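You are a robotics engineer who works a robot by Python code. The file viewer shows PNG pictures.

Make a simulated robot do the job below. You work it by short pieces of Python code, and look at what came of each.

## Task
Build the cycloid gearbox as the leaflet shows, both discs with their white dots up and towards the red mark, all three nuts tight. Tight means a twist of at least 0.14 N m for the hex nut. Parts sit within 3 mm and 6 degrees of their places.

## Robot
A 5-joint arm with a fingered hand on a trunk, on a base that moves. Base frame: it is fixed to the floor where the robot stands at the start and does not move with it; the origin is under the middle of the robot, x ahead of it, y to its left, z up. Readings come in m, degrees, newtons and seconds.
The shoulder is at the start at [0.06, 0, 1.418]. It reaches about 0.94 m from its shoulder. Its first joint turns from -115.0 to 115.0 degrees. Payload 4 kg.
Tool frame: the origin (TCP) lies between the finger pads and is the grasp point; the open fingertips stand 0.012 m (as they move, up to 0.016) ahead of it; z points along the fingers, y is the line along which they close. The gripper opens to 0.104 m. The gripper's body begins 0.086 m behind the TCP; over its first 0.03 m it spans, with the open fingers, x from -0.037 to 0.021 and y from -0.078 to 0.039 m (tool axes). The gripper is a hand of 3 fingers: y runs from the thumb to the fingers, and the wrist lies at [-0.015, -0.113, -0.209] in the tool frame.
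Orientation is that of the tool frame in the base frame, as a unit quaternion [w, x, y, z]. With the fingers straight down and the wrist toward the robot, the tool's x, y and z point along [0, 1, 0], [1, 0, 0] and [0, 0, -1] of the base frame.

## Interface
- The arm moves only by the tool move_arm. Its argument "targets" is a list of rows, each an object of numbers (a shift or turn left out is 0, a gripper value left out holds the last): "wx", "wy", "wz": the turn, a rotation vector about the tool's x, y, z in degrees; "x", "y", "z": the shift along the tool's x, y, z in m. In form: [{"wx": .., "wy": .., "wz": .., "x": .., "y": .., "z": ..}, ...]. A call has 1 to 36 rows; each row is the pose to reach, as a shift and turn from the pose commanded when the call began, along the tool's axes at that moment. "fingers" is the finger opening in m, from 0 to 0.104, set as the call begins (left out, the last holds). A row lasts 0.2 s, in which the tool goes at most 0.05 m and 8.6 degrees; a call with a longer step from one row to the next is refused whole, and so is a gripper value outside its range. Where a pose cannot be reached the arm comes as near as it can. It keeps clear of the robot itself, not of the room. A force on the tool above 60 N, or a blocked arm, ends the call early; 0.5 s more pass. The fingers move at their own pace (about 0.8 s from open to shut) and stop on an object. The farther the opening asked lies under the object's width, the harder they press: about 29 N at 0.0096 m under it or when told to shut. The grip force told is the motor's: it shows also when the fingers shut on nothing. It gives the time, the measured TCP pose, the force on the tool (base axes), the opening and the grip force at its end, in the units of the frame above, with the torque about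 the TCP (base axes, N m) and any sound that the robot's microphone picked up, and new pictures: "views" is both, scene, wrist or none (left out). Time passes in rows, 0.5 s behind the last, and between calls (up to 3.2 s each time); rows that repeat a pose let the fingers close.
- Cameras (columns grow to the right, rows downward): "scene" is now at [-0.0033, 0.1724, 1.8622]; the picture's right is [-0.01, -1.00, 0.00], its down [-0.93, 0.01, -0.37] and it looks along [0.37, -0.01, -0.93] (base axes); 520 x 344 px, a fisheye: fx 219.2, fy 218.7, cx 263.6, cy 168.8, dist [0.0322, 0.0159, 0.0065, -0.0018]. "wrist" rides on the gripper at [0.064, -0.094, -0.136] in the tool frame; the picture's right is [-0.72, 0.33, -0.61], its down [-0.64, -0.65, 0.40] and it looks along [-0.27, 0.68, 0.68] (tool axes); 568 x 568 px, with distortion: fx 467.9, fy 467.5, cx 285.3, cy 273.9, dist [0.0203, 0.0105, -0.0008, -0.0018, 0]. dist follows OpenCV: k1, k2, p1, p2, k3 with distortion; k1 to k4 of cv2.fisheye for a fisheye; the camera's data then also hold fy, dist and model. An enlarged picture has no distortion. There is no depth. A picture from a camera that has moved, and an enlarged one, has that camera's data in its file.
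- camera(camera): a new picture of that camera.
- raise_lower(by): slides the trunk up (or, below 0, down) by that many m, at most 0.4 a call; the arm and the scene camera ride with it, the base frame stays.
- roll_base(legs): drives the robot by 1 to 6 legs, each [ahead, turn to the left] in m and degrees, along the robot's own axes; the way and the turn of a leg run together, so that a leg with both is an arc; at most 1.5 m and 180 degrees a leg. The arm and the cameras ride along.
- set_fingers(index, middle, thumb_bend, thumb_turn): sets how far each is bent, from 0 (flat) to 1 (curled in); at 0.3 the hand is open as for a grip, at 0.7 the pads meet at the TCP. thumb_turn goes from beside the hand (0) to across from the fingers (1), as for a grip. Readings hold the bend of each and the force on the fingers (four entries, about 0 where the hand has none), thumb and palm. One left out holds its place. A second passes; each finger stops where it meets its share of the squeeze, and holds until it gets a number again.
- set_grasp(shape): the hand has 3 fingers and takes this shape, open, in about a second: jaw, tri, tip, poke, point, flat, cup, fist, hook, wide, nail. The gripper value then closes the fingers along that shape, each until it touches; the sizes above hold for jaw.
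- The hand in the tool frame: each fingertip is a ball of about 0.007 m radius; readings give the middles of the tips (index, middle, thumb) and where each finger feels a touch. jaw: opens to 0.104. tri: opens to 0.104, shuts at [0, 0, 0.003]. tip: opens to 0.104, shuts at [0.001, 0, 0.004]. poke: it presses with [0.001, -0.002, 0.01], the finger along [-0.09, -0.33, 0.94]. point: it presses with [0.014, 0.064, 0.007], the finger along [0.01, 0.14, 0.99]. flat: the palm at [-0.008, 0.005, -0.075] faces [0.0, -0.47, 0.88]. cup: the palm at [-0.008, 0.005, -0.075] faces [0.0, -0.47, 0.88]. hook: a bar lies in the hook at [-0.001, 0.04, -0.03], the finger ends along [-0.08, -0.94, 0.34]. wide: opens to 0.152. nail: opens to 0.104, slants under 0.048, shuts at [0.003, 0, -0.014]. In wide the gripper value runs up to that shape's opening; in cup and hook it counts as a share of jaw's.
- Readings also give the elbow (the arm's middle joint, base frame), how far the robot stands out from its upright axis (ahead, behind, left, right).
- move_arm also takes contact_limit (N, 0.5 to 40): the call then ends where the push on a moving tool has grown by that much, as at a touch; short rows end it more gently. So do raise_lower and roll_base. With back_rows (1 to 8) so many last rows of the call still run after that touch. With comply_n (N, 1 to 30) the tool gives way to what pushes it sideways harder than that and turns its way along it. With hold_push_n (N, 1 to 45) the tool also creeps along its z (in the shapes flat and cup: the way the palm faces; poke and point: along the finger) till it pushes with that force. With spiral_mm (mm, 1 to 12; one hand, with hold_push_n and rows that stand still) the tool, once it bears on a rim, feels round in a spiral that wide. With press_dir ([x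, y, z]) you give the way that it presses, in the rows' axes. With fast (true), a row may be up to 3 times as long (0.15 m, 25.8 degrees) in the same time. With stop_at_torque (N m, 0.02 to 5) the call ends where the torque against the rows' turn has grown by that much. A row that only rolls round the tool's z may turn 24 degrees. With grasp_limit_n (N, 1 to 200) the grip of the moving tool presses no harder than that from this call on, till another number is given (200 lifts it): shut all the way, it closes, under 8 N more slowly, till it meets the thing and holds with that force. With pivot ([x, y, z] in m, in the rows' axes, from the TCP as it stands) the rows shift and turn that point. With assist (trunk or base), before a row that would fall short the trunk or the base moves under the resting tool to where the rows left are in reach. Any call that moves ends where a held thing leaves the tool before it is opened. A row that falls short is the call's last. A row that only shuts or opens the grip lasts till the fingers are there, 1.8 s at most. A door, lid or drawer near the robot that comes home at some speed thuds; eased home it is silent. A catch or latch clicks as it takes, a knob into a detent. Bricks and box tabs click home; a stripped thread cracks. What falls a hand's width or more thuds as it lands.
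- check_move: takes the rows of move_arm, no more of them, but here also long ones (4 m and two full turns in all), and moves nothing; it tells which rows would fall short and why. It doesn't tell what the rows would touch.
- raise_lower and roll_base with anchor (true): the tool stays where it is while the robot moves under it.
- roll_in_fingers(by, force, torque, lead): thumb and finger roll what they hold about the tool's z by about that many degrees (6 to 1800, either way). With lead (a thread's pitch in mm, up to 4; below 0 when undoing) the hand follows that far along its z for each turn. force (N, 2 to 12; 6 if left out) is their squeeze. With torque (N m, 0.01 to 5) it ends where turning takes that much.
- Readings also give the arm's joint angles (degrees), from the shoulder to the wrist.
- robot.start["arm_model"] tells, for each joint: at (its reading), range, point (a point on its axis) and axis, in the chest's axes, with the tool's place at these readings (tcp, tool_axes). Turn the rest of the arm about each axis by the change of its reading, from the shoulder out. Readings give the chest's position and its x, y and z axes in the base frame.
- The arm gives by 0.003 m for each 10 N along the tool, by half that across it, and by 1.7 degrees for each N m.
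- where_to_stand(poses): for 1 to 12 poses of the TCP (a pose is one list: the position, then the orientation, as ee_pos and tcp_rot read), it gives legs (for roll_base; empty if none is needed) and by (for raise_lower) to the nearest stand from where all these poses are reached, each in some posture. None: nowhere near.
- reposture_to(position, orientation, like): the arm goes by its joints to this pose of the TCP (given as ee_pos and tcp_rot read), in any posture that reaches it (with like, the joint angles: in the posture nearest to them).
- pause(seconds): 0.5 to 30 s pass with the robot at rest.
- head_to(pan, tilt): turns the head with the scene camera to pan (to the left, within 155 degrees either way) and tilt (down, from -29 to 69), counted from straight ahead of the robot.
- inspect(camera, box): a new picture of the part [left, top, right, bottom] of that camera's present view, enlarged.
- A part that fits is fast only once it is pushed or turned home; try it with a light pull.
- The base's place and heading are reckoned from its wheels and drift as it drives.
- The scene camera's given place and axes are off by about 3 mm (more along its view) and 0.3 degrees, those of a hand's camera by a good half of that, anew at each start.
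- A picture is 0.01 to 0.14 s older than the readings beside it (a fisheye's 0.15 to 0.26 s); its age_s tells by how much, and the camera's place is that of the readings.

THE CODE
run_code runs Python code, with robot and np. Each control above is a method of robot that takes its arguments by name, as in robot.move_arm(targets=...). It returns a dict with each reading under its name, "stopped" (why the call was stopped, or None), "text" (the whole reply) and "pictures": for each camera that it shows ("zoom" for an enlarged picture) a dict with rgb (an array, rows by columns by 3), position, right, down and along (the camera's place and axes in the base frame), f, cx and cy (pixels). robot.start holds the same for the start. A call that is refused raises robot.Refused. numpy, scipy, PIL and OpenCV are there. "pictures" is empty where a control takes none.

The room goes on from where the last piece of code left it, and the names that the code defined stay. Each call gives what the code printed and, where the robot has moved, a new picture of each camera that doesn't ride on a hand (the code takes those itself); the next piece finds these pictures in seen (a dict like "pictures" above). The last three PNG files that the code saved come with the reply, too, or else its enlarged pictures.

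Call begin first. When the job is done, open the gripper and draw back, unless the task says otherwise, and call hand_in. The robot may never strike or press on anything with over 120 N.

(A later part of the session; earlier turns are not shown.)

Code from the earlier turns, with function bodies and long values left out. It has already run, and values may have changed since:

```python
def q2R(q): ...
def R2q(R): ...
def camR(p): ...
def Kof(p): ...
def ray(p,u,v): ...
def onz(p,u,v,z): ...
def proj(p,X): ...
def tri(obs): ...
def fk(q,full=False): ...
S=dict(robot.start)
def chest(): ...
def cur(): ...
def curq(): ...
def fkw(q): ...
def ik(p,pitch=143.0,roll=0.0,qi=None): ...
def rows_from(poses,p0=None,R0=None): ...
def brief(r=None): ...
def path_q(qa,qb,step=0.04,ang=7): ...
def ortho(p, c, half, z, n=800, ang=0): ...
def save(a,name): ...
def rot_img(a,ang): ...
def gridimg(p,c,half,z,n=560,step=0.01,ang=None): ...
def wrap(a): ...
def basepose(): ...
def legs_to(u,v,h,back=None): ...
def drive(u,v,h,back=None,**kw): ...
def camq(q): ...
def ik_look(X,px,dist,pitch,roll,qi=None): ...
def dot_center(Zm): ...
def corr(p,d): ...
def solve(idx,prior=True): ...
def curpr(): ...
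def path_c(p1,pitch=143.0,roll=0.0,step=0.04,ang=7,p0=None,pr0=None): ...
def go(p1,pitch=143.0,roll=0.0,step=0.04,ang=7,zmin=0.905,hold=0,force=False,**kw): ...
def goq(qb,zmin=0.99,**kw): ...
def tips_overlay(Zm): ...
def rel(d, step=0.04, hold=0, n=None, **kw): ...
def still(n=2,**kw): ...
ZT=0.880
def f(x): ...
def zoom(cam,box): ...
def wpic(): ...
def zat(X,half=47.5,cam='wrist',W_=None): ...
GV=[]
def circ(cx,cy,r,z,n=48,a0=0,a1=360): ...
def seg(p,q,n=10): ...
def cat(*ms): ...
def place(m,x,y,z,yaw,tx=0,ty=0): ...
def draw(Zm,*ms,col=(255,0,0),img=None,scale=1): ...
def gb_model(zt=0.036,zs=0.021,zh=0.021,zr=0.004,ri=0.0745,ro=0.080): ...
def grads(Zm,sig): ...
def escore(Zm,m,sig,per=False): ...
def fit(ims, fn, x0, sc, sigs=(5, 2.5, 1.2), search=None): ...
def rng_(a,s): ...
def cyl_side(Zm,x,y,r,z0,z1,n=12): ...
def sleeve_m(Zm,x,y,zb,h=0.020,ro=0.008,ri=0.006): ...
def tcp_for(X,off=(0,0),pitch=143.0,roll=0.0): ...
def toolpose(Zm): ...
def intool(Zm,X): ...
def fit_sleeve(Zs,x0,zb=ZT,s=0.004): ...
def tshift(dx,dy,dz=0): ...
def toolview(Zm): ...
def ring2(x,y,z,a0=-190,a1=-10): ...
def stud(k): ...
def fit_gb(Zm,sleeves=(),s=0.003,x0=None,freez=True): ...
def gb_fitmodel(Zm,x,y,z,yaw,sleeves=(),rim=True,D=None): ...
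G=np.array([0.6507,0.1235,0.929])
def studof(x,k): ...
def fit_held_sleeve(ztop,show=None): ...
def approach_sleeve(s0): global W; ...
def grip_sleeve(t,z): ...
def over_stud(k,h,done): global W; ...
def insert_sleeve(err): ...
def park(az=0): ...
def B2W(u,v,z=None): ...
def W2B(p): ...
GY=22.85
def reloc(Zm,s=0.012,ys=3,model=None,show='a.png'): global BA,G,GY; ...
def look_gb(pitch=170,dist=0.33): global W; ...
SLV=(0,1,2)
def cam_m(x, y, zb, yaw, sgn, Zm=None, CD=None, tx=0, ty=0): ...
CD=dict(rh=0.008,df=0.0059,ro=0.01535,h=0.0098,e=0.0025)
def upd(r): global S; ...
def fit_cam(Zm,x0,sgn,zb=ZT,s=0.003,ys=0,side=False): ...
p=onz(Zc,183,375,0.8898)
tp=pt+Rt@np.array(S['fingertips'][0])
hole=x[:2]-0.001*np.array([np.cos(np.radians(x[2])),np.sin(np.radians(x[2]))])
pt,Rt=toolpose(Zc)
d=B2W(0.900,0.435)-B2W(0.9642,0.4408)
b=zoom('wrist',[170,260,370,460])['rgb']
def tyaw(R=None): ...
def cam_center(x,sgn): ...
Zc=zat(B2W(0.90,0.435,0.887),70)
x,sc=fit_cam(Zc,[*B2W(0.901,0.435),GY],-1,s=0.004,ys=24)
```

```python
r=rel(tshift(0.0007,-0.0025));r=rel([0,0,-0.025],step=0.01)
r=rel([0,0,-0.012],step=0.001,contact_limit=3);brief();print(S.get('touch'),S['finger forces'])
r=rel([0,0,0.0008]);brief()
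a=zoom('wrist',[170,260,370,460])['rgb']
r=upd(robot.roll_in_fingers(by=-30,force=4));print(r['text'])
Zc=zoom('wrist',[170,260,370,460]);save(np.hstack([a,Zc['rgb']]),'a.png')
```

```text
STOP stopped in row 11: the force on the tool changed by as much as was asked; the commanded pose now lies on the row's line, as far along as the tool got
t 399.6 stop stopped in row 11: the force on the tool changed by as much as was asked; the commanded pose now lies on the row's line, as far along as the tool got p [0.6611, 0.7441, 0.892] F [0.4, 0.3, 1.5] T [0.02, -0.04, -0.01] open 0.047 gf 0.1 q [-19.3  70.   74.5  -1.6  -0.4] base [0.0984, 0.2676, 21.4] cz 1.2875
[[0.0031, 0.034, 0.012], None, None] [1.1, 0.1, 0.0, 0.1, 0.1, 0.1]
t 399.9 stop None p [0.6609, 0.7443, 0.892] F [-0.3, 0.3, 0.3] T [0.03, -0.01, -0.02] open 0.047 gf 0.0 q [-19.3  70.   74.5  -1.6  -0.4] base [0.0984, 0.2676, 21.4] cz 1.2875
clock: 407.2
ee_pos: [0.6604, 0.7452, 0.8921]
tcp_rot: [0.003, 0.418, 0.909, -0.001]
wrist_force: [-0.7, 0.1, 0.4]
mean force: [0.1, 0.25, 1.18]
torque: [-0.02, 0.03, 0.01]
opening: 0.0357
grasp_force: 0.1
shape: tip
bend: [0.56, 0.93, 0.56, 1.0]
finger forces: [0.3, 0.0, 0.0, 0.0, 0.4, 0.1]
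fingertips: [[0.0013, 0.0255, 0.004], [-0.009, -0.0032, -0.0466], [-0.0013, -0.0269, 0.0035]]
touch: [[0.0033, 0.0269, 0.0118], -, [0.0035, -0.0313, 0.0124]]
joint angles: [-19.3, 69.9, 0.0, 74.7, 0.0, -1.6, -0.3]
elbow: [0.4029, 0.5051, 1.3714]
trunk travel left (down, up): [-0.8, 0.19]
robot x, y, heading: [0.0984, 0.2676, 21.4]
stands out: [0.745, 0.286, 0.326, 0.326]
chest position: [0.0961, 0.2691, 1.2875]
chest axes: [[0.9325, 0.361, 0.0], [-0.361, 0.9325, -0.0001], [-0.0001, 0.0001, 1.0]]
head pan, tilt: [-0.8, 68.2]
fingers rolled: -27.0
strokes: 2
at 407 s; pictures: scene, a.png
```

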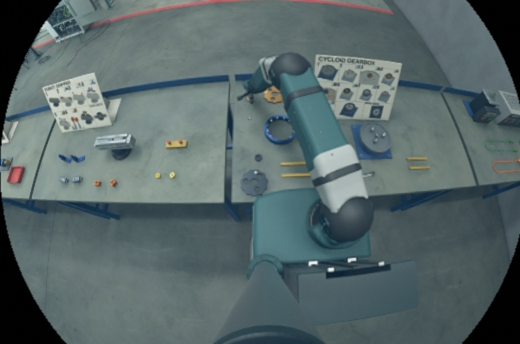

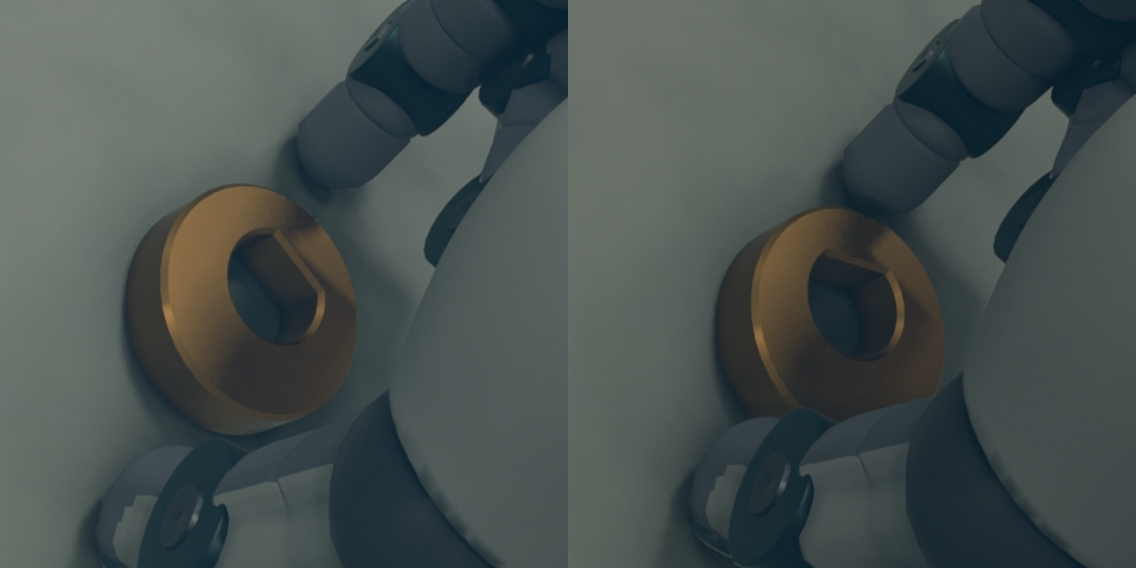

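```python
def cam_in_hand(sgn,guess=None,zb=-0.012,show=None,freez=False):
    # level frame at the TCP: X = tool x (left), Y = -tool y, Z up.  Returns hole place (tool x,y), flat's heading from tool y (ccw), score
    Zm=zoom('wrist',[180,265,360,445]);T=toolview(Zm)
    c,sc=fit(T,lambda x:circ(x[0],x[1],CD['ro'],zb+CD['h'],72),[0,0],[5e-4,5e-4],search=[rng_(0.008,0.0008)]*2)
    best=None
    for a in (np.arange(0,360,4) if guess is None else guess-90+rng_(40,4)):
        hx=c-sgn*0.0025*np.array([np.cos(np.radians(a)),np.sin(np.radians(a))]);s_=escore(T,cam_m(hx[0],hx[1],zb,a,sgn),3)
        if best is None or s_>best[0]: best=(s_,hx,a)
    x,sc=fit(T,lambda x:cam_m(x[0],x[1],zb,x[2],sgn),[*best[1],best[2]],[4e-4,4e-4,2],sigs=(3,2,1.2))
    im=draw(T,cam_m(x[0],x[1],zb,x[2],sgn))
    if show: save(im,show)
    cc=cam_center(x,sgn)
    return dict(hole=np.array([x[0],-x[1]]),c=np.array([cc[0],-cc[1]]),ang=wrap(x[2]+90),sc=sc,im=im,T=T,x=x)
def pr(d): print({k:(np.round(v*1000,2) if k in('hole','c') else round(float(v),2)) for k,v in d.items() if k in('hole','c','ang','sc')})
d=cam_in_hand(-1);pr(d);ims=[d['im']]
r=rel(tshift(d['c'][0],0,0.0005))
r=upd(robot.roll_in_fingers(by=-35,force=4));print(r['text'][-40:]);brief()
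d=cam_in_hand(-1);pr(d);ims.append(d['im']);save(np.hstack(ims),'a.png')
```

```text
{'hole': array([-1.5 ,  1.31]), 'c': array([-1.65, -1.19]), 'ang': 3.41, 'sc': 0.15}
, 68.2]
fingers rolled: -35.0
strokes: 3
t 416.4 stop None p [0.6632, 0.7433, 0.8927] F [0.1, -0.8, -0.4] T [0.0, 0.02, 0.0] open 0.0322 gf 0.0 q [-19.1  69.9  74.6  -1.6  -0.5] base [0.0984, 0.2676, 21.4] cz 1.2875
{'hole': array([ 1.4 , -0.48]), 'c': array([-1.1 , -0.57]), 'ang': 88.05, 'sc': 0.14}
at 416 s; pictures: scene, a.png
```

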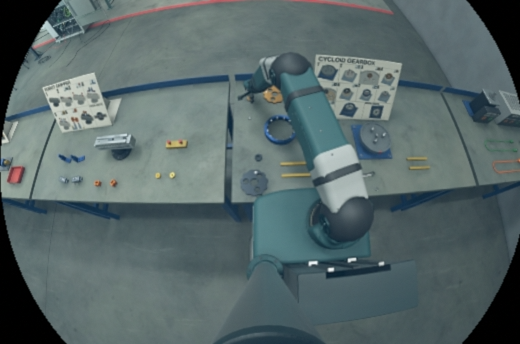

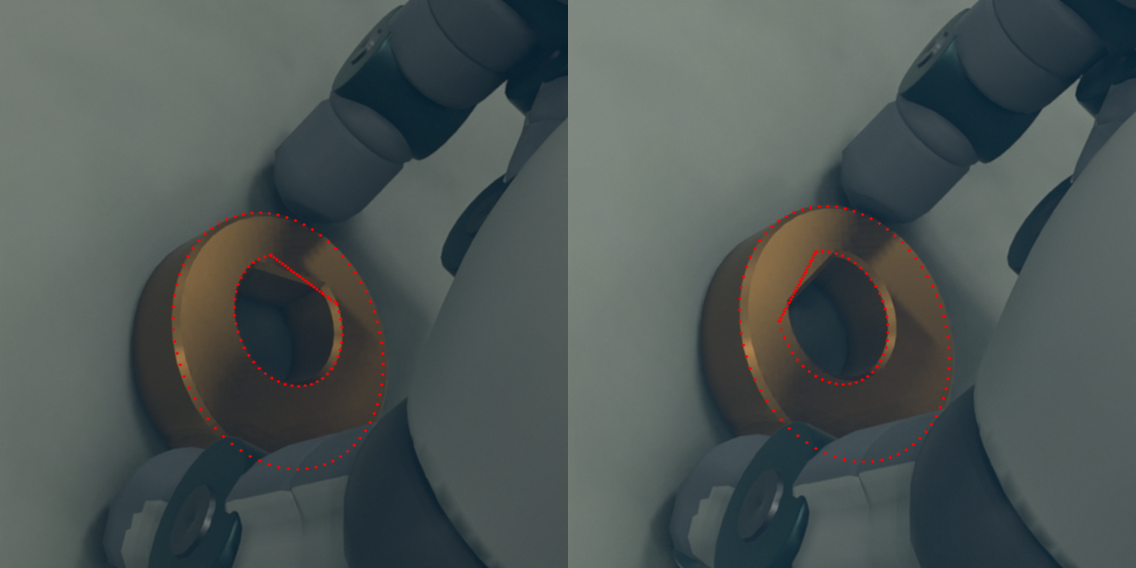

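```python
CH=0.00065
def cam_m(x,y,zb,yaw,sgn,Zm=None,CD=None,tx=0,ty=0):
    C=CD or globals()['CD'];ms=[]
    for k in (0,CH):
        rh,df=C['rh']-k,C['df']-k;a=np.degrees(np.arccos(df/rh));w=np.sqrt(rh**2-df**2)
        ms+=[circ(0,0,rh,-k,36,a,360-a),seg([df,-w,-k],[df,w,-k],30),circ(sgn*C['e'],0,C['ro']+k,-k,60)]
    m=place(cat(*ms),x,y,zb+C['h'],yaw,tx,ty)
    if Zm is not None:
        cx,cy=x+sgn*C['e']*np.cos(np.radians(yaw)),y+sgn*C['e']*np.sin(np.radians(yaw))
        m=cat(m,cyl_side(Zm,cx,cy,0.016,zb+0.0006,zb+C['h']-0.0006,6))
    return m
def enh(a):
    a=a.astype(np.float32);lo,hi=np.percentile(a,0.5),np.percentile(a,99.7);return (255*np.clip((a-lo*0.8)/(hi-lo*0.8),0,1)**0.8).astype(np.uint8)
def cam_in_hand(sgn,guess=None,zb=-0.012,box=(205,285,340,420)):
    Zm=zoom('wrist',box);T=toolview(Zm)
    c,sc=fit(T,lambda x:cat(circ(x[0],x[1],CD['ro'],zb+CD['h'],72),circ(x[0],x[1],0.016,zb+CD['h']-CH,72),cyl_side(T,x[0],x[1],0.016,zb+0.0006,zb+0.009,6)),[0,0],[5e-4,5e-4],search=[rng_(0.006,0.0006)]*2,sigs=(3,2))
    cands=[]
    for a in (np.arange(0,360,4) if guess is None else guess-90+rng_(40,4)):
        hx=c-sgn*0.0025*np.array([np.cos(np.radians(a)),np.sin(np.radians(a))]);cands.append((escore(T,cam_m(hx[0],hx[1],zb,a,sgn),3),hx,a))
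    cands.sort(key=lambda c:-c[0]);best=None
    for s_,hx,a in cands[:5]:
        x,sc=fit(T,lambda x:cam_m(x[0],x[1],zb,x[2],sgn,T),[*hx,a],[3e-4,3e-4,3],sigs=(2.5,1.5))
        if best is None or sc>best[1]: best=(x,sc)
    x,sc=best
    im=draw(T,cam_m(x[0],x[1],zb,x[2],sgn,T),img=enh(T['rgb']))
    cc=cam_center(x,sgn)
    return dict(hole=np.array([x[0],-x[1]]),c=np.array([cc[0],-cc[1]]),ang=wrap(x[2]+90),sc=sc,im=im,T=T,x=x)
d=cam_in_hand(-1);pr(d);save(np.hstack([d['im'],enh(d['T']['rgb'])]),'a.png')
```

```text
{'hole': array([0.54, 0.59]), 'c': array([-1.86, -0.12]), 'ang': 73.56, 'sc': 0.19}
at 416 s; pictures: a.png
```

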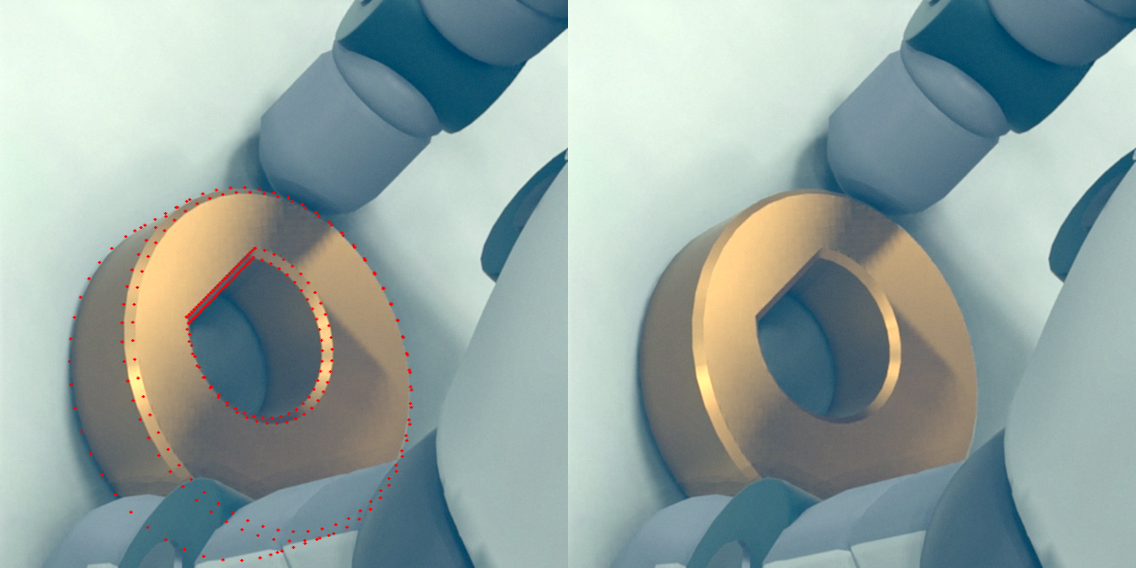

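```python
r=rel(tshift(-0.0012,0,0))
r=upd(robot.roll_in_fingers(by=-11,force=4));print(r['text'][-40:]);brief();print(S['fingertips'])
d=cam_in_hand(-1,90);pr(d);ims=[d['im']]
still(3,fingers=0.042);print(S['fingertips'])
d=cam_in_hand(-1,90);pr(d);ims.append(d['im']);save(np.hstack(ims),'a.png')
```

```text
, 68.2]
fingers rolled: -10.0
strokes: 1
t 422.3 stop None p [0.6614, 0.7425, 0.8928] F [0.3, -0.3, -0.3] T [-0.01, -0.02, 0.0] open 0.0374 gf 0.1 q [-19.   69.9  74.6  -1.6  -0.5] base [0.0984, 0.2676, 21.4] cz 1.2875
[[0.0005, 0.0249, 0.0043], [-0.0085, -0.0027, -0.0479], [-0.0017, -0.027, 0.0035]]
{'hole': array([-0.12, -0.55]), 'c': array([-2.61, -0.74]), 'ang': 85.62, 'sc': 0.19}
[[-0.0006, 0.0281, 0.0038], [-0.0087, -0.0037, -0.0469], [-0.0004, -0.0285, 0.0036]]
{'hole': array([-0.12, -0.6 ]), 'c': array([-2.61, -0.74]), 'ang': 86.9, 'sc': 0.19}
at 423 s; pictures: scene, a.png
```

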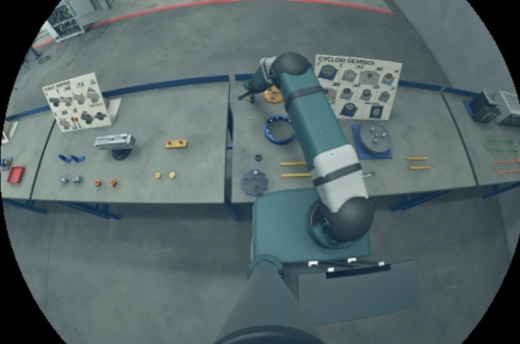

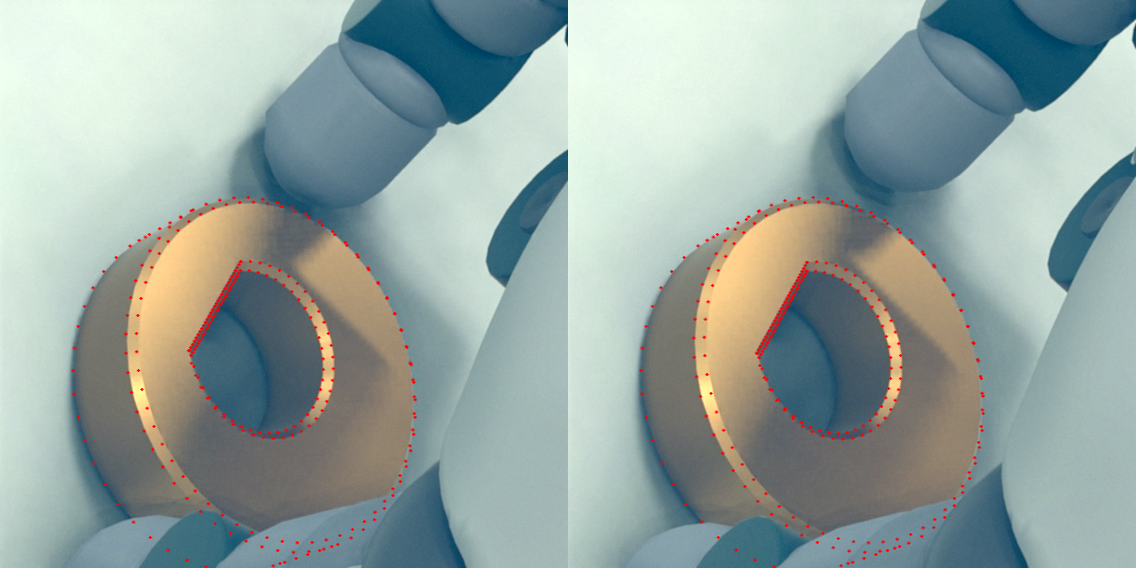

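```python
r=rel(tshift(-0.0022,0,-0.0003))
still(6,fingers=0.0,grasp_limit_n=9);brief();print(S.get('touch'),S['finger forces'],S['fingertips'])
d=cam_in_hand(-1,90);pr(d);ims=[d['im']]
r=rel([0,0,0.024],step=0.006);r=rel([0,0,0.08]);brief();print(S.get('touch'),S['finger forces'])
d=cam_in_hand(-1,90);pr(d);ims.append(d['im']);save(np.hstack(ims),'a.png')
```

```text
t 425.9 stop None p [0.6655, 0.7406, 0.8914] F [0.4, -0.1, 0.7] T [0.01, -0.01, -0.01] open 0.0262 gf 9.2 q [-18.8  70.   74.4  -1.5  -0.3] base [0.0984, 0.2676, 21.4] cz 1.2875
[[0.0001, 0.0138, 0.0044], None, [0.0009, -0.0166, 0.0033]] [8.6, 0.0, 0.1, 0.0, 8.4, 0.0] [[-0.0003, 0.0196, 0.0039], [-0.0092, -0.003, -0.0581], [0.0, -0.023, 0.0027]]
{'hole': array([ 2.55, -1.47]), 'c': array([ 0.06, -1.62]), 'ang': 86.61, 'sc': 0.19}
t 427.9 stop None p [0.6635, 0.7409, 0.999] F [-0.2, 0.6, -0.7] T [-0.01, -0.02, -0.03] open 0.0261 gf 9.2 q [-18.9  55.9  82.1   4.8  -0.3] base [0.0984, 0.2676, 21.4] cz 1.2875
[[0.0003, 0.0131, 0.0037], None, [-0.0001, -0.0169, 0.0037]] [8.2, 0.1, 0.0, 0.1, 8.0, 0.0]
{'hole': array([ 2.63, -1.47]), 'c': array([ 0.13, -1.64]), 'ang': 86.17, 'sc': 0.23}
at 428 s; pictures: scene, a.png
```

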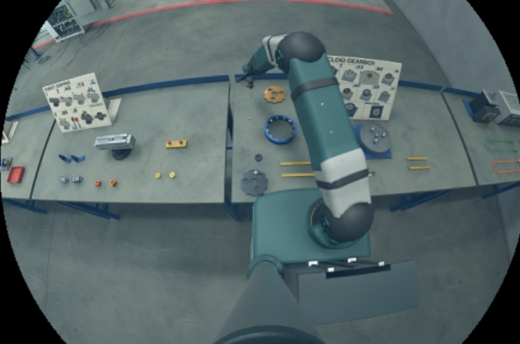

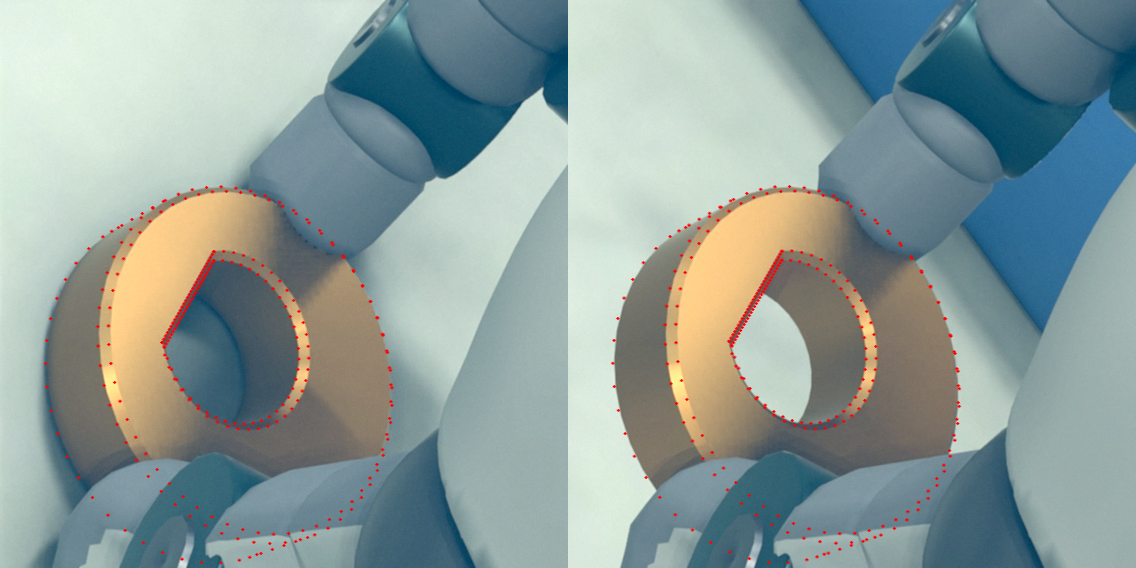

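```python
r=go(B2W(0.70,0.30,1.03),zmin=0.97)
r=upd(robot.raise_lower(by=0.10))
park(0);brief()
r=upd(robot.roll_base(legs=[[-0.105,0]]));print(basepose())
r=drive(0.09,-0.188,0,back=False)
d=cam_in_hand(-1,90);pr(d)
```

```text
t 433.3 stop None p [0.5639, 0.4701, 1.1651] F [-0.2, -0.2, -0.3] T [0.02, -0.02, -0.03] open 0.0261 gf 9.1 q [ -0.4  22.3 135.  -14.4   0.5] base [0.0984, 0.2676, 21.4] cz 1.3872
[ 0.0888  0.2114 -1.0053]
legs [[0.0, -88.827], [0.399, 0.0], [0.0, 89.832]]
base [ 0.0866 -0.1714  2.4947] None
{'hole': array([ 2.18, -0.83]), 'c': array([-0.32, -0.76]), 'ang': 91.74, 'sc': 0.2}
at 445 s; pictures: scene, 589_zoom.png
```

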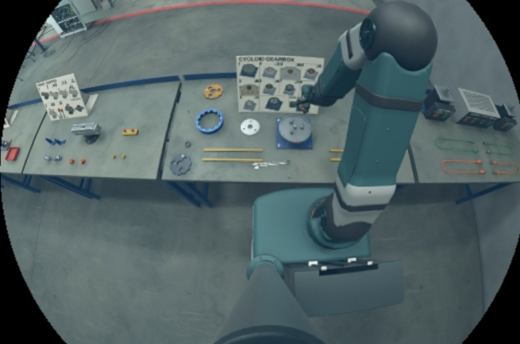

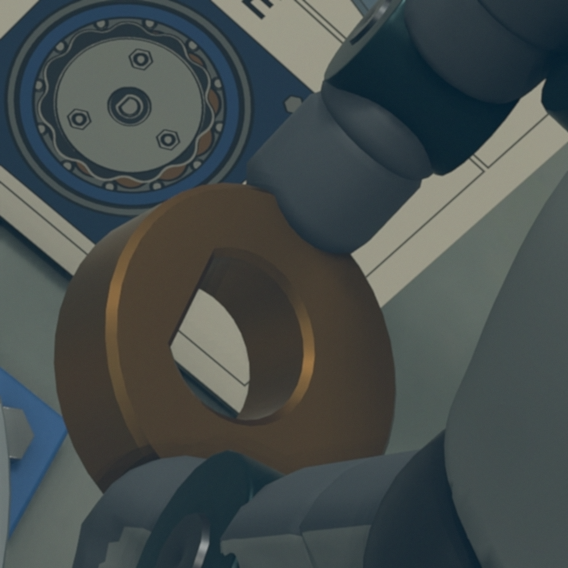

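```python
r=go([*G[:2],1.06],zmin=0.99);upd(robot.pause(seconds=0.5))
W=wpic();Zg=zat(G,140);reloc(Zg,s=0.015);print(basepose())
d=cam_in_hand(-1,90);pr(d);save(np.hstack([d['im'],enh(d['T']['rgb'])]),'b.png');print(S.get('touch'),S['fingertips'],tyaw()-GY)
```

```text
reloc [-8.5268  5.5692] 0.65215991341978 0.16712748182327092
[ 0.092  -0.1735  1.8426]
{'hole': array([ 2.93, -0.76]), 'c': array([ 0.43, -0.87]), 'ang': 87.61, 'sc': 0.18}
[[-0.0002, 0.0146, 0.0041], None, [-0.0001, -0.0162, 0.0033]] [[-0.0003, 0.0196, 0.0039], [-0.0093, -0.0034, -0.0594], [-0.0002, -0.0214, 0.0032]] 1.437648753923078
at 447 s; pictures: scene, a.png, b.png
```

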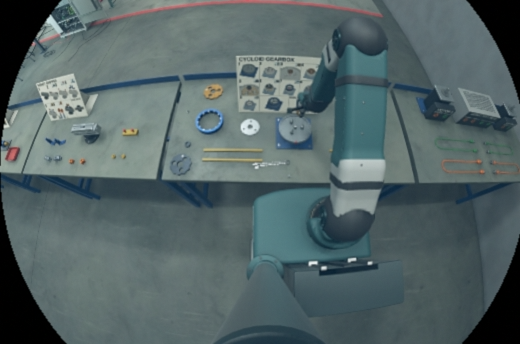

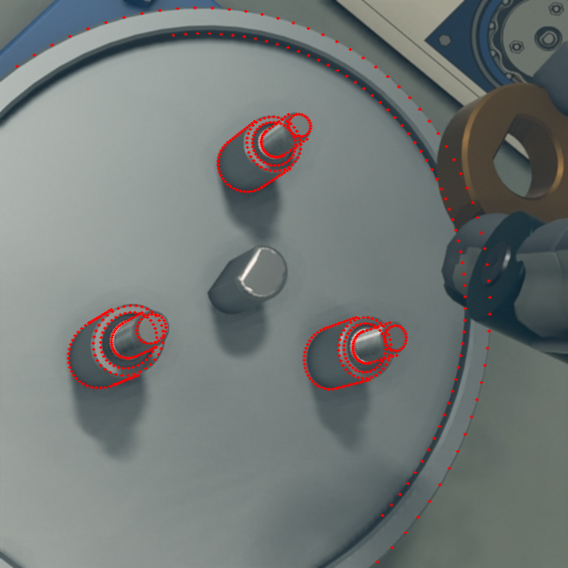

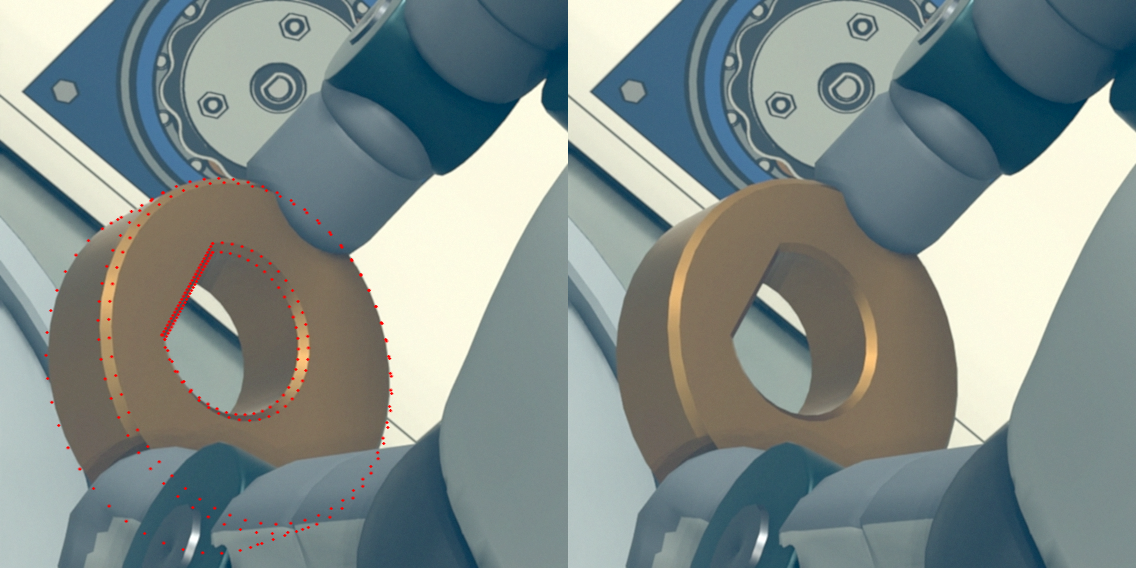

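```python
def shaft_m(x,y,z,yaw):
    ms=[]
    for k in (0,0.001):
        r_,df=0.006+k,0.0039+k;a=np.degrees(np.arccos(df/r_));w=np.sqrt(r_**2-df**2)
        ms+=[circ(0,0,r_,0.021-k,24,a,360-a),seg([df,-w,0.021-k],[df,w,0.021-k],16)]
    return place(cat(*ms),x,y,z,yaw)
for g in GV[:5]:
    Zm=g[1];p0=fit_gb(Zm,s=0.002,x0=np.array([0.6507,0.1235,0.9297,22.9]))[0]
    xs,sc=fit(Zm,lambda x:shaft_m(x[0],x[1],p0[2],x[2]),[p0[0],p0[1],p0[3]+90],[2e-4,2e-4,2],sigs=(2,1.2));print((xs[:2]-p0[:2])*1000,xs[2]-p0[3],sc)
r=go(tcp_for([*G[:2],0.995],d['hole']),zmin=0.97)
r=rel([0,0,-0.018],step=0.003,contact_limit=3);brief()
W=wpic();Zg=zat(G+[0,0,0.02],190);x,sc=fit_gb(Zg,sleeves=SLV);print(x,sc)
save(draw(Zg,gb_fitmodel(Zg,*x,sleeves=SLV),shaft_m(*x[:3],x[3]+90),scale=1.4),'a.png')
d=cam_in_hand(-1,90);pr(d);save(np.hstack([d['im'],enh(d['T']['rgb'])]),'b.png')
pt,Rt=toolpose(Zg);err=np.r_[x[:2],x[2]+0.021]-(pt+Rt@np.r_[d['hole'],0.012]);print('err',err,'yaw',tyaw(Rt)+d['ang']-x[3])
```

```text
[-0.1078  0.3822] 93.36889607897386 0.3165342041839934
[ 1.0784 -0.9401] 90.687757896396 0.2201322281919988
[-0.3363  0.1843] 91.68656465447975 0.2535564784423417
[-0.3728  0.128 ] 92.45215714076406 0.25883359551220875
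[0.1799 0.2327] 91.12902218260191 0.3287082687970718
t 449.1 stop None p [0.6415, 0.1232, 0.9798] F [-1.0, -0.2, -0.3] T [0.02, 0.03, -0.03] open 0.0257 gf 8.7 q [  0.   57.9 115.6 -30.5   0. ] base [0.1421, -0.124, 24.9] cz 1.3869
[ 0.6387  0.1267  0.9286 23.003 ] 0.12175992288144608
{'hole': array([ 3.  , -0.73]), 'c': array([ 0.5 , -0.84]), 'ang': 87.26, 'sc': 0.19}
err [ 0.0009  0.0023 -0.0161] yaw 89.22344236917135
at 449 s; pictures: scene, a.png, b.png
```

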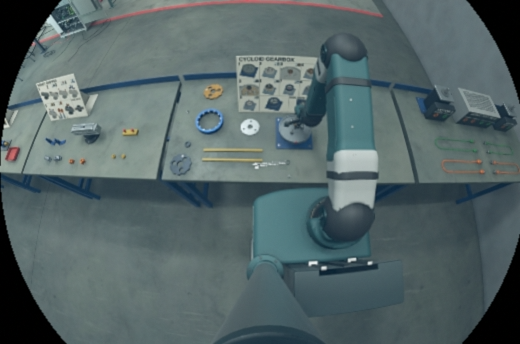

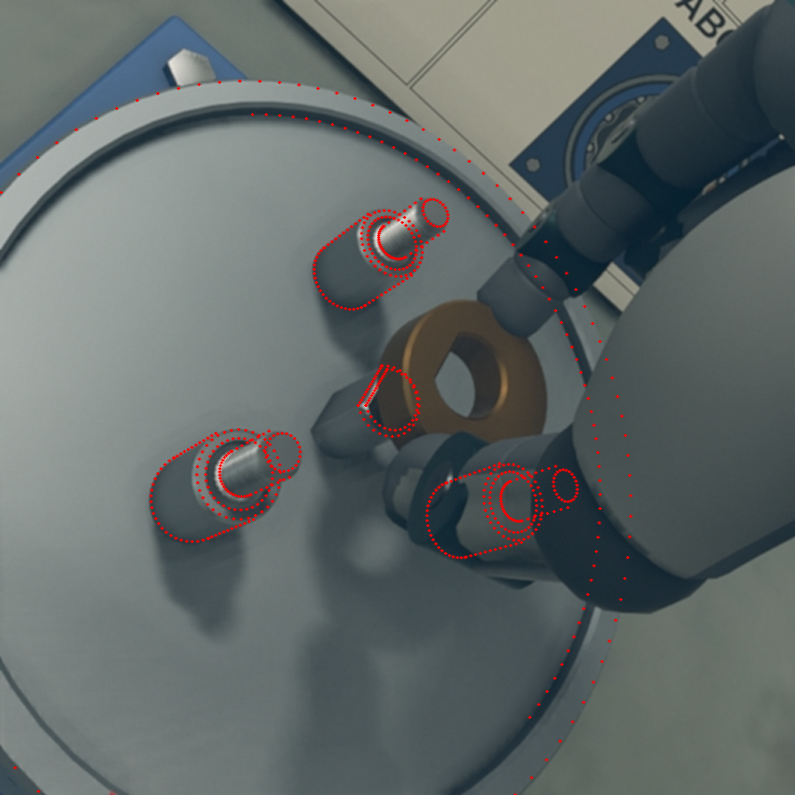

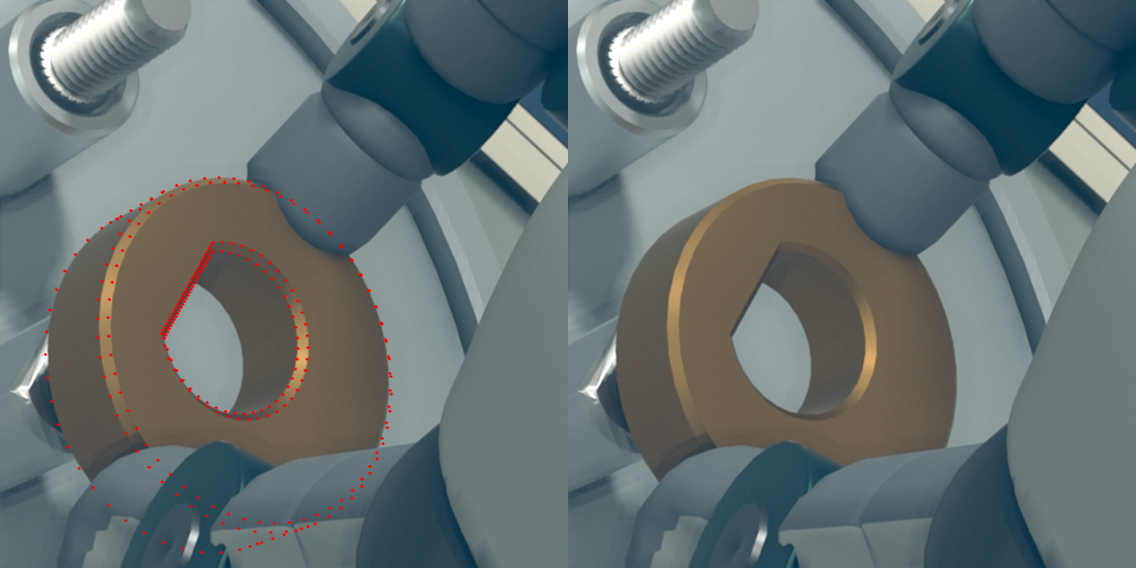

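```python
r=rel([err[0],err[1],0]);r=rel([0,0,-0.012],step=0.003,contact_limit=3)
W=wpic();Zg=zat(G+[0,0,0.02],190);x,sc=fit_gb(Zg,sleeves=SLV);print(x,sc)
pt,Rt=toolpose(Zg);err=np.r_[x[:2],x[2]+0.021]-(pt+Rt@np.r_[d['hole'],0.012]);print('err',err)
if np.hypot(*err[:2])<0.002:
    r=rel([err[0]*0.7,err[1]*0.7,0])
    r=rel([0,0,-0.016],step=0.0008,contact_limit=3.5);brief();print(S.get('touch'),S['finger forces'])
save(enh(zoom('wrist',[150,240,380,470])['rgb']),'a.png')
```

```text
[ 0.64    0.1269  0.9273 23.2277] 0.11024677824363442
err [ 0.0004 -0.0005 -0.005 ]
t 455.3 stop None p [0.6411, 0.1238, 0.9492] F [-0.4, -0.1, -1.3] T [-0.01, 0.05, -0.02] open 0.0248 gf 9.3 q [ -0.3  62.6 112.5 -32.1   0.1] base [0.1421, -0.124, 24.9] cz 1.3869
[[-0.0005, 0.0155, 0.0037], None, [0.0001, -0.0164, 0.0038]] [7.5, 0.0, 0.0, 0.1, 7.2, 0.0]
at 455 s; pictures: scene, a.png
```

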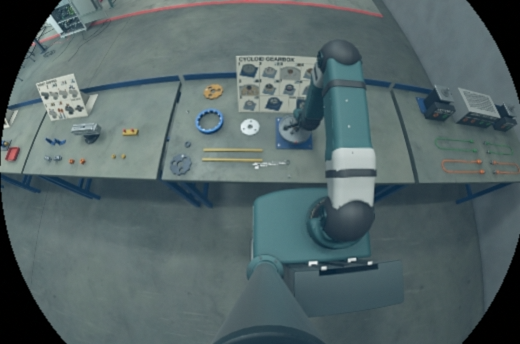

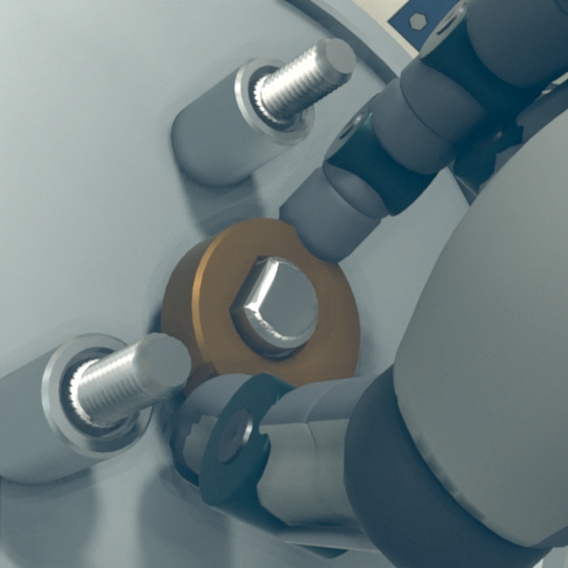

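```python
r=rel([0,0,-0.011],step=0.0008,contact_limit=3.5);brief();print(S.get('touch'),S['finger forces'])
r=rel([0,0,0.0005])
still(4,fingers=0.040);brief()
r=rel([0,0,0.07],step=0.01,contact_limit=5);brief()
W=wpic();Zg=zat(G+[0,0,0.01],120);x,sc=fit_gb(Zg,sleeves=SLV);print(x,sc)
save(draw(Zg,cam_m(x[0],x[1],x[2],x[3]+90,-1,Zg),scale=1.4),'a.png')
```

```text
STOP stopped in row 6: the force on the tool changed by as much as was asked; the commanded pose now lies on the row's line, as far along as the tool got
t 457.0 stop stopped in row 6: the force on the tool changed by as much as was asked; the commanded pose now lies on the row's line, as far along as the tool got p [0.6421, 0.1241, 0.9497] F [0.6, 0.4, 2.6] T [-0.02, 0.11, -0.02] open 0.0247 gf 4.9 q [ -0.2  63.  112.2 -32.    0.1] base [0.1421, -0.124, 24.9] cz 1.3869
[[-0.0004, 0.0143, 0.0042], None, [0.0001, -0.0159, 0.0073]] [6.2, 0.0, 0.0, 0.0, 6.8, 0.0]
t 459.3 stop None p [0.6415, 0.1255, 0.9476] F [-0.2, 0.1, 0.1] T [-0.01, 0.04, 0.01] open 0.0402 gf 0.2 q [ -0.2  63.  112.3 -32.3   0.1] base [0.1421, -0.124, 24.9] cz 1.3869
t 462.6 stop None p [0.6431, 0.1242, 1.0171] F [0.4, -0.7, 0.1] T [0.0, 0.04, 0.02] open 0.0402 gf 0.0 q [ -0.2  51.4 118.8 -27.2   0.1] base [0.1421, -0.124, 24.9] cz 1.3869
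[ 0.6403  0.1272  0.9293 23.2768] 0.12572149213236103
at 463 s; pictures: scene, a.png
```

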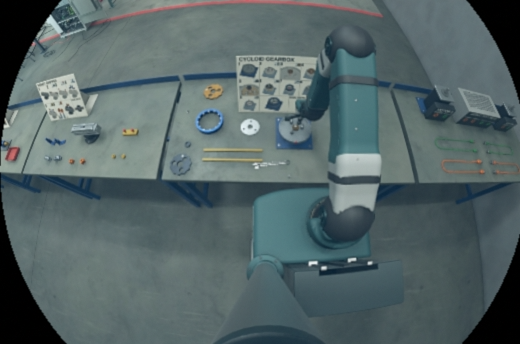

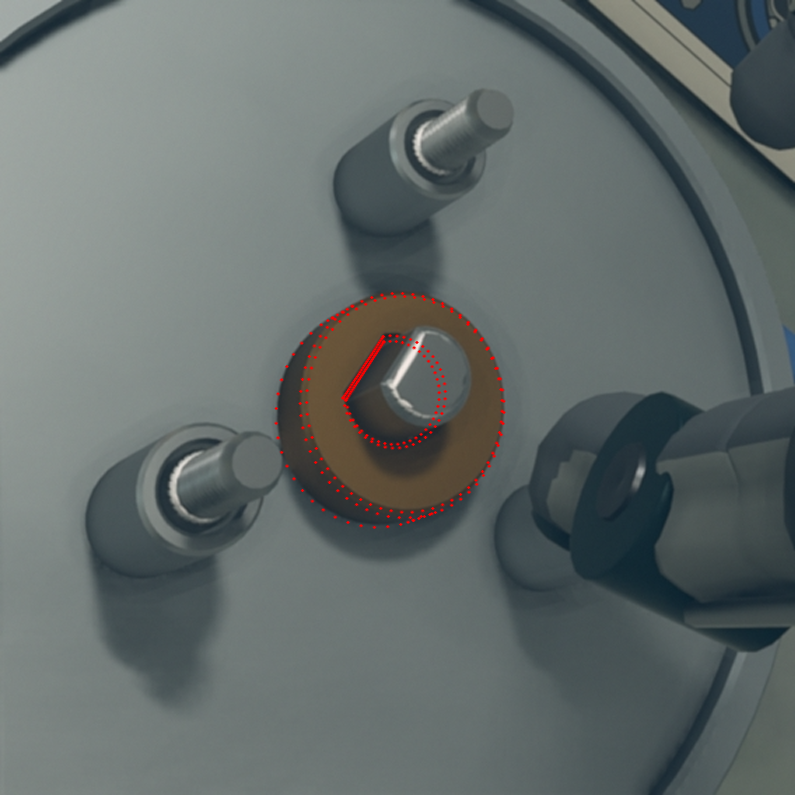

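```python
r=go(B2W(0.58,-0.05,1.08),zmin=0.99)
upd(robot.set_grasp(shape='wide'));print(S['opening'],S['fingertips'])
ims=[]
for op in (0.152,0.14,0.13,0.12,0.11,0.10):
    still(3,fingers=op);print(op,S['opening'],S['bend'],S['fingertips'])
    if op in (0.152,0.11): ims.append(tips_overlay(zoom('wrist',[0,0,568,568])))
save(np.hstack(ims),'a.png')
```

```text
0.1481 [[0.0061, 0.0829, -0.0131], [-0.0111, 0.0773, -0.0097], [-0.0013, -0.0821, -0.0129]]
0.152 0.1512 [0.14, 0.16, 0.0, 1.0] [[0.006, 0.0827, -0.0145], [-0.0109, 0.0831, -0.0124], [0.0003, -0.083, -0.015]]
0.14 0.1413 [0.19, 0.2, 0.0, 1.0] [[0.0063, 0.0754, -0.0092], [-0.011, 0.0759, -0.0085], [0.0006, -0.0775, -0.0093]]
0.13 0.1287 [0.23, 0.23, 0.0, 1.0] [[0.0057, 0.0718, -0.0046], [-0.0108, 0.0718, -0.0043], [-0.0006, -0.0724, -0.0057]]
0.12 0.1212 [0.26, 0.26, 0.01, 0.99] [[0.0064, 0.0673, -0.0023], [-0.0107, 0.067, -0.0001], [0.0004, -0.0663, -0.0027]]
0.11 0.113 [0.3, 0.29, 0.38, 0.98] [[0.0053, 0.0611, 0.0004], [-0.0114, 0.062, 0.0015], [-0.0002, -0.0621, 0.0007]]
0.1 0.1001 [0.34, 0.32, 0.31, 0.97] [[0.0063, 0.0516, 0.0041], [-0.011, 0.0576, 0.0039], [-0.0007, -0.0585, 0.0019]]
at 473 s; pictures: scene, a.png
```

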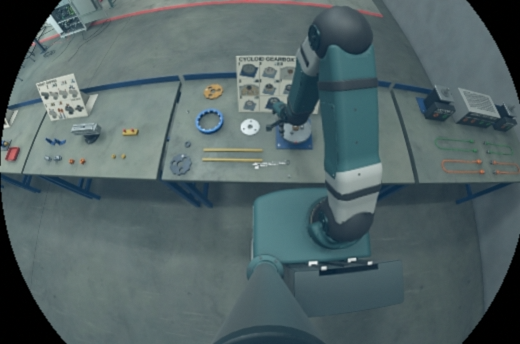

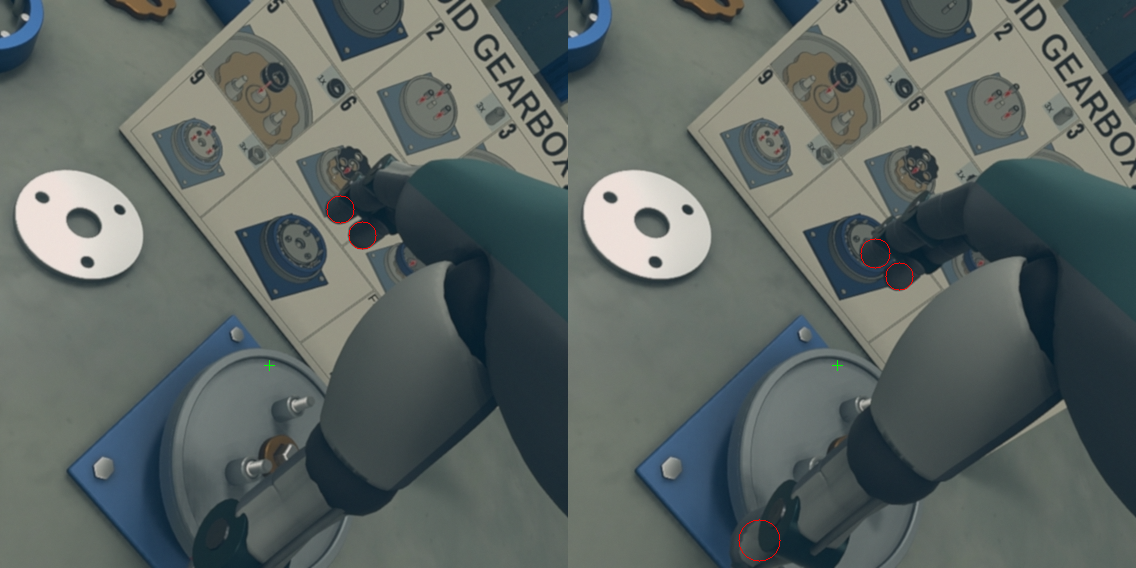

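```python
still(3,fingers=0.13)
park(0)
r=drive(0.09,0.21,0,back=False)
b=basepose()
r=upd(robot.roll_base(legs=[[0,float(-b[2])],[0.19-b[0],0]],contact_limit=10));print(basepose(),r['stopped'])
def gb2(Zm,x,cam1=True):
    m=gb_fitmodel(Zm,x[0],x[1],x[2],x[3],SLV)
    return m
Zg=look_gb();reloc(Zg,s=0.018);print(basepose())
```

```text
legs [[0.0, 88.45], [0.384, 0.0], [0.0, -90.293]]
base [ 0.09    0.2056 -2.7574] None
[0.185  0.2093 0.3426] None
reloc [-3.8614 -3.5262] 0.3819884378262408 0.2234864450081831
[ 0.1921  0.2141 -0.0394]
at 493 s; pictures: scene, a.png
```

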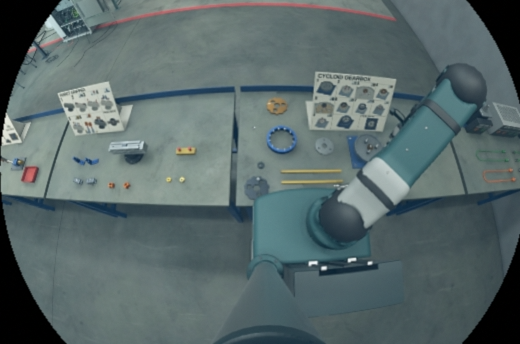

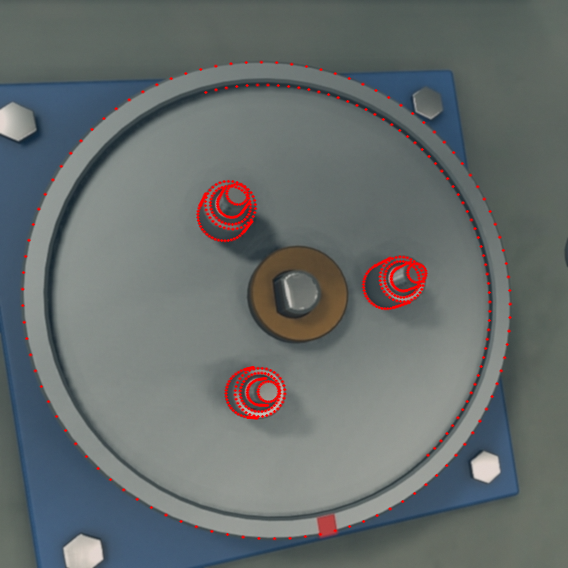

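```python
r=go(B2W(0.72,0.28,1.10),zmin=0.99)
r=upd(robot.raise_lower(by=-0.10))
r=go(B2W(0.90,0.31,0.99),zmin=0.96);brief()
DD=dict(R=0.0595,rp=0.0052,e=0.0025,rc=0.017,rh=0.0117,h=0.0096,rd=0.0445)
def cyc(R,rp,e,n=176):
    t=np.linspace(0,2*np.pi,n,endpoint=False)
    P=np.c_[R*np.cos(t)-e*np.cos(12*t),R*np.sin(t)-e*np.sin(12*t)]
    T=np.c_[-R*np.sin(t)+12*e*np.sin(12*t),R*np.cos(t)-12*e*np.cos(12*t)];T/=np.linalg.norm(T,axis=1)[:,None]
    P=P+rp*np.c_[-T[:,1],T[:,0]]
    return np.c_[P,np.zeros(n)],np.c_[T,np.zeros(n)]
def disc_m(x,y,zb,yaw,sgn,C=None,tx=0,ty=0,outer=True):
    # yaw: heading of the white dot. sgn -1 orange (valley at dot+90), +1 dark (valley at dot-90)
    C=C or DD;ms=[circ(C['rd'],0,0.0045,0.0001,24)]
    for k in (0,CH):
        if outer: ms.append(place(cyc(C['R'],C['rp']-k,C['e']),0,0,-k,-sgn*90))
        ms.append(circ(0,0,C['rc']-k,-k,48))
        for a in (-30,90,210): ms.append(circ(0.034*np.cos(np.radians(a)),0.034*np.sin(np.radians(a)),C['rh']-k,-k,36))
    return place(cat(*ms),x,y,zb+C['h'],yaw,tx,ty)
def fit_disc(Zm,x0,sgn,zb=ZT,s=0.006,ys=6):
    return fit(Zm,lambda x:disc_m(x[0],x[1],zb,x[2],sgn),x0,[5e-4,5e-4,1],search=[rng_(s,0.0012)]*2+[rng_(ys,2)],sigs=(3.5,2,1.1))
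W=wpic();Zd=zat(B2W(0.926,0.31,0.889),150)
x,sc=fit_disc(Zd,[*B2W(0.926,0.31),GY+70],-1);print(x,sc,W2B(x[:2]),x[2]-GY)
y,sc=fit(Zd,lambda y:disc_m(y[0],y[1],ZT,y[2],-1,{**DD,'rp':y[3],'rc':y[4],'rh':y[5],'rd':y[6],'R':y[7],'h':y[8]}),[*x,0.0052,0.017,0.0117,0.0445,0.0595,0.0096],[2e-4,2e-4,0.3]+[2e-4]*6,sigs=(2,1.5,1.0));print(y[:3],y[3:]*1000,sc)
save(draw(Zd,disc_m(y[0],y[1],ZT,y[2],-1,{**DD,'rp':y[3],'rc':y[4],'rh':y[5],'rd':y[6],'R':y[7],'h':y[8]}),scale=1.7),'a.png')
```

```text
t 500.0 stop None p [0.688, 0.6345, 0.9904] F [0.1, 0.2, -0.3] T [-0.01, -0.01, 0.02] open 0.1302 gf 0.0 q [-7.4 53.4 89.8 -0.1  0. ] base [0.0777, 0.2646, 23.4] cz 1.289
[ 0.7129  0.6442 93.4487] 0.25310589828463553 [0.9259 0.3096] 70.0092488739199
[ 0.7119  0.6442 93.3985] [ 5.8309 17.1135 11.8409 43.9325 59.8414 11.2087] 0.25394798695776294
at 500 s; pictures: scene, a.png
```

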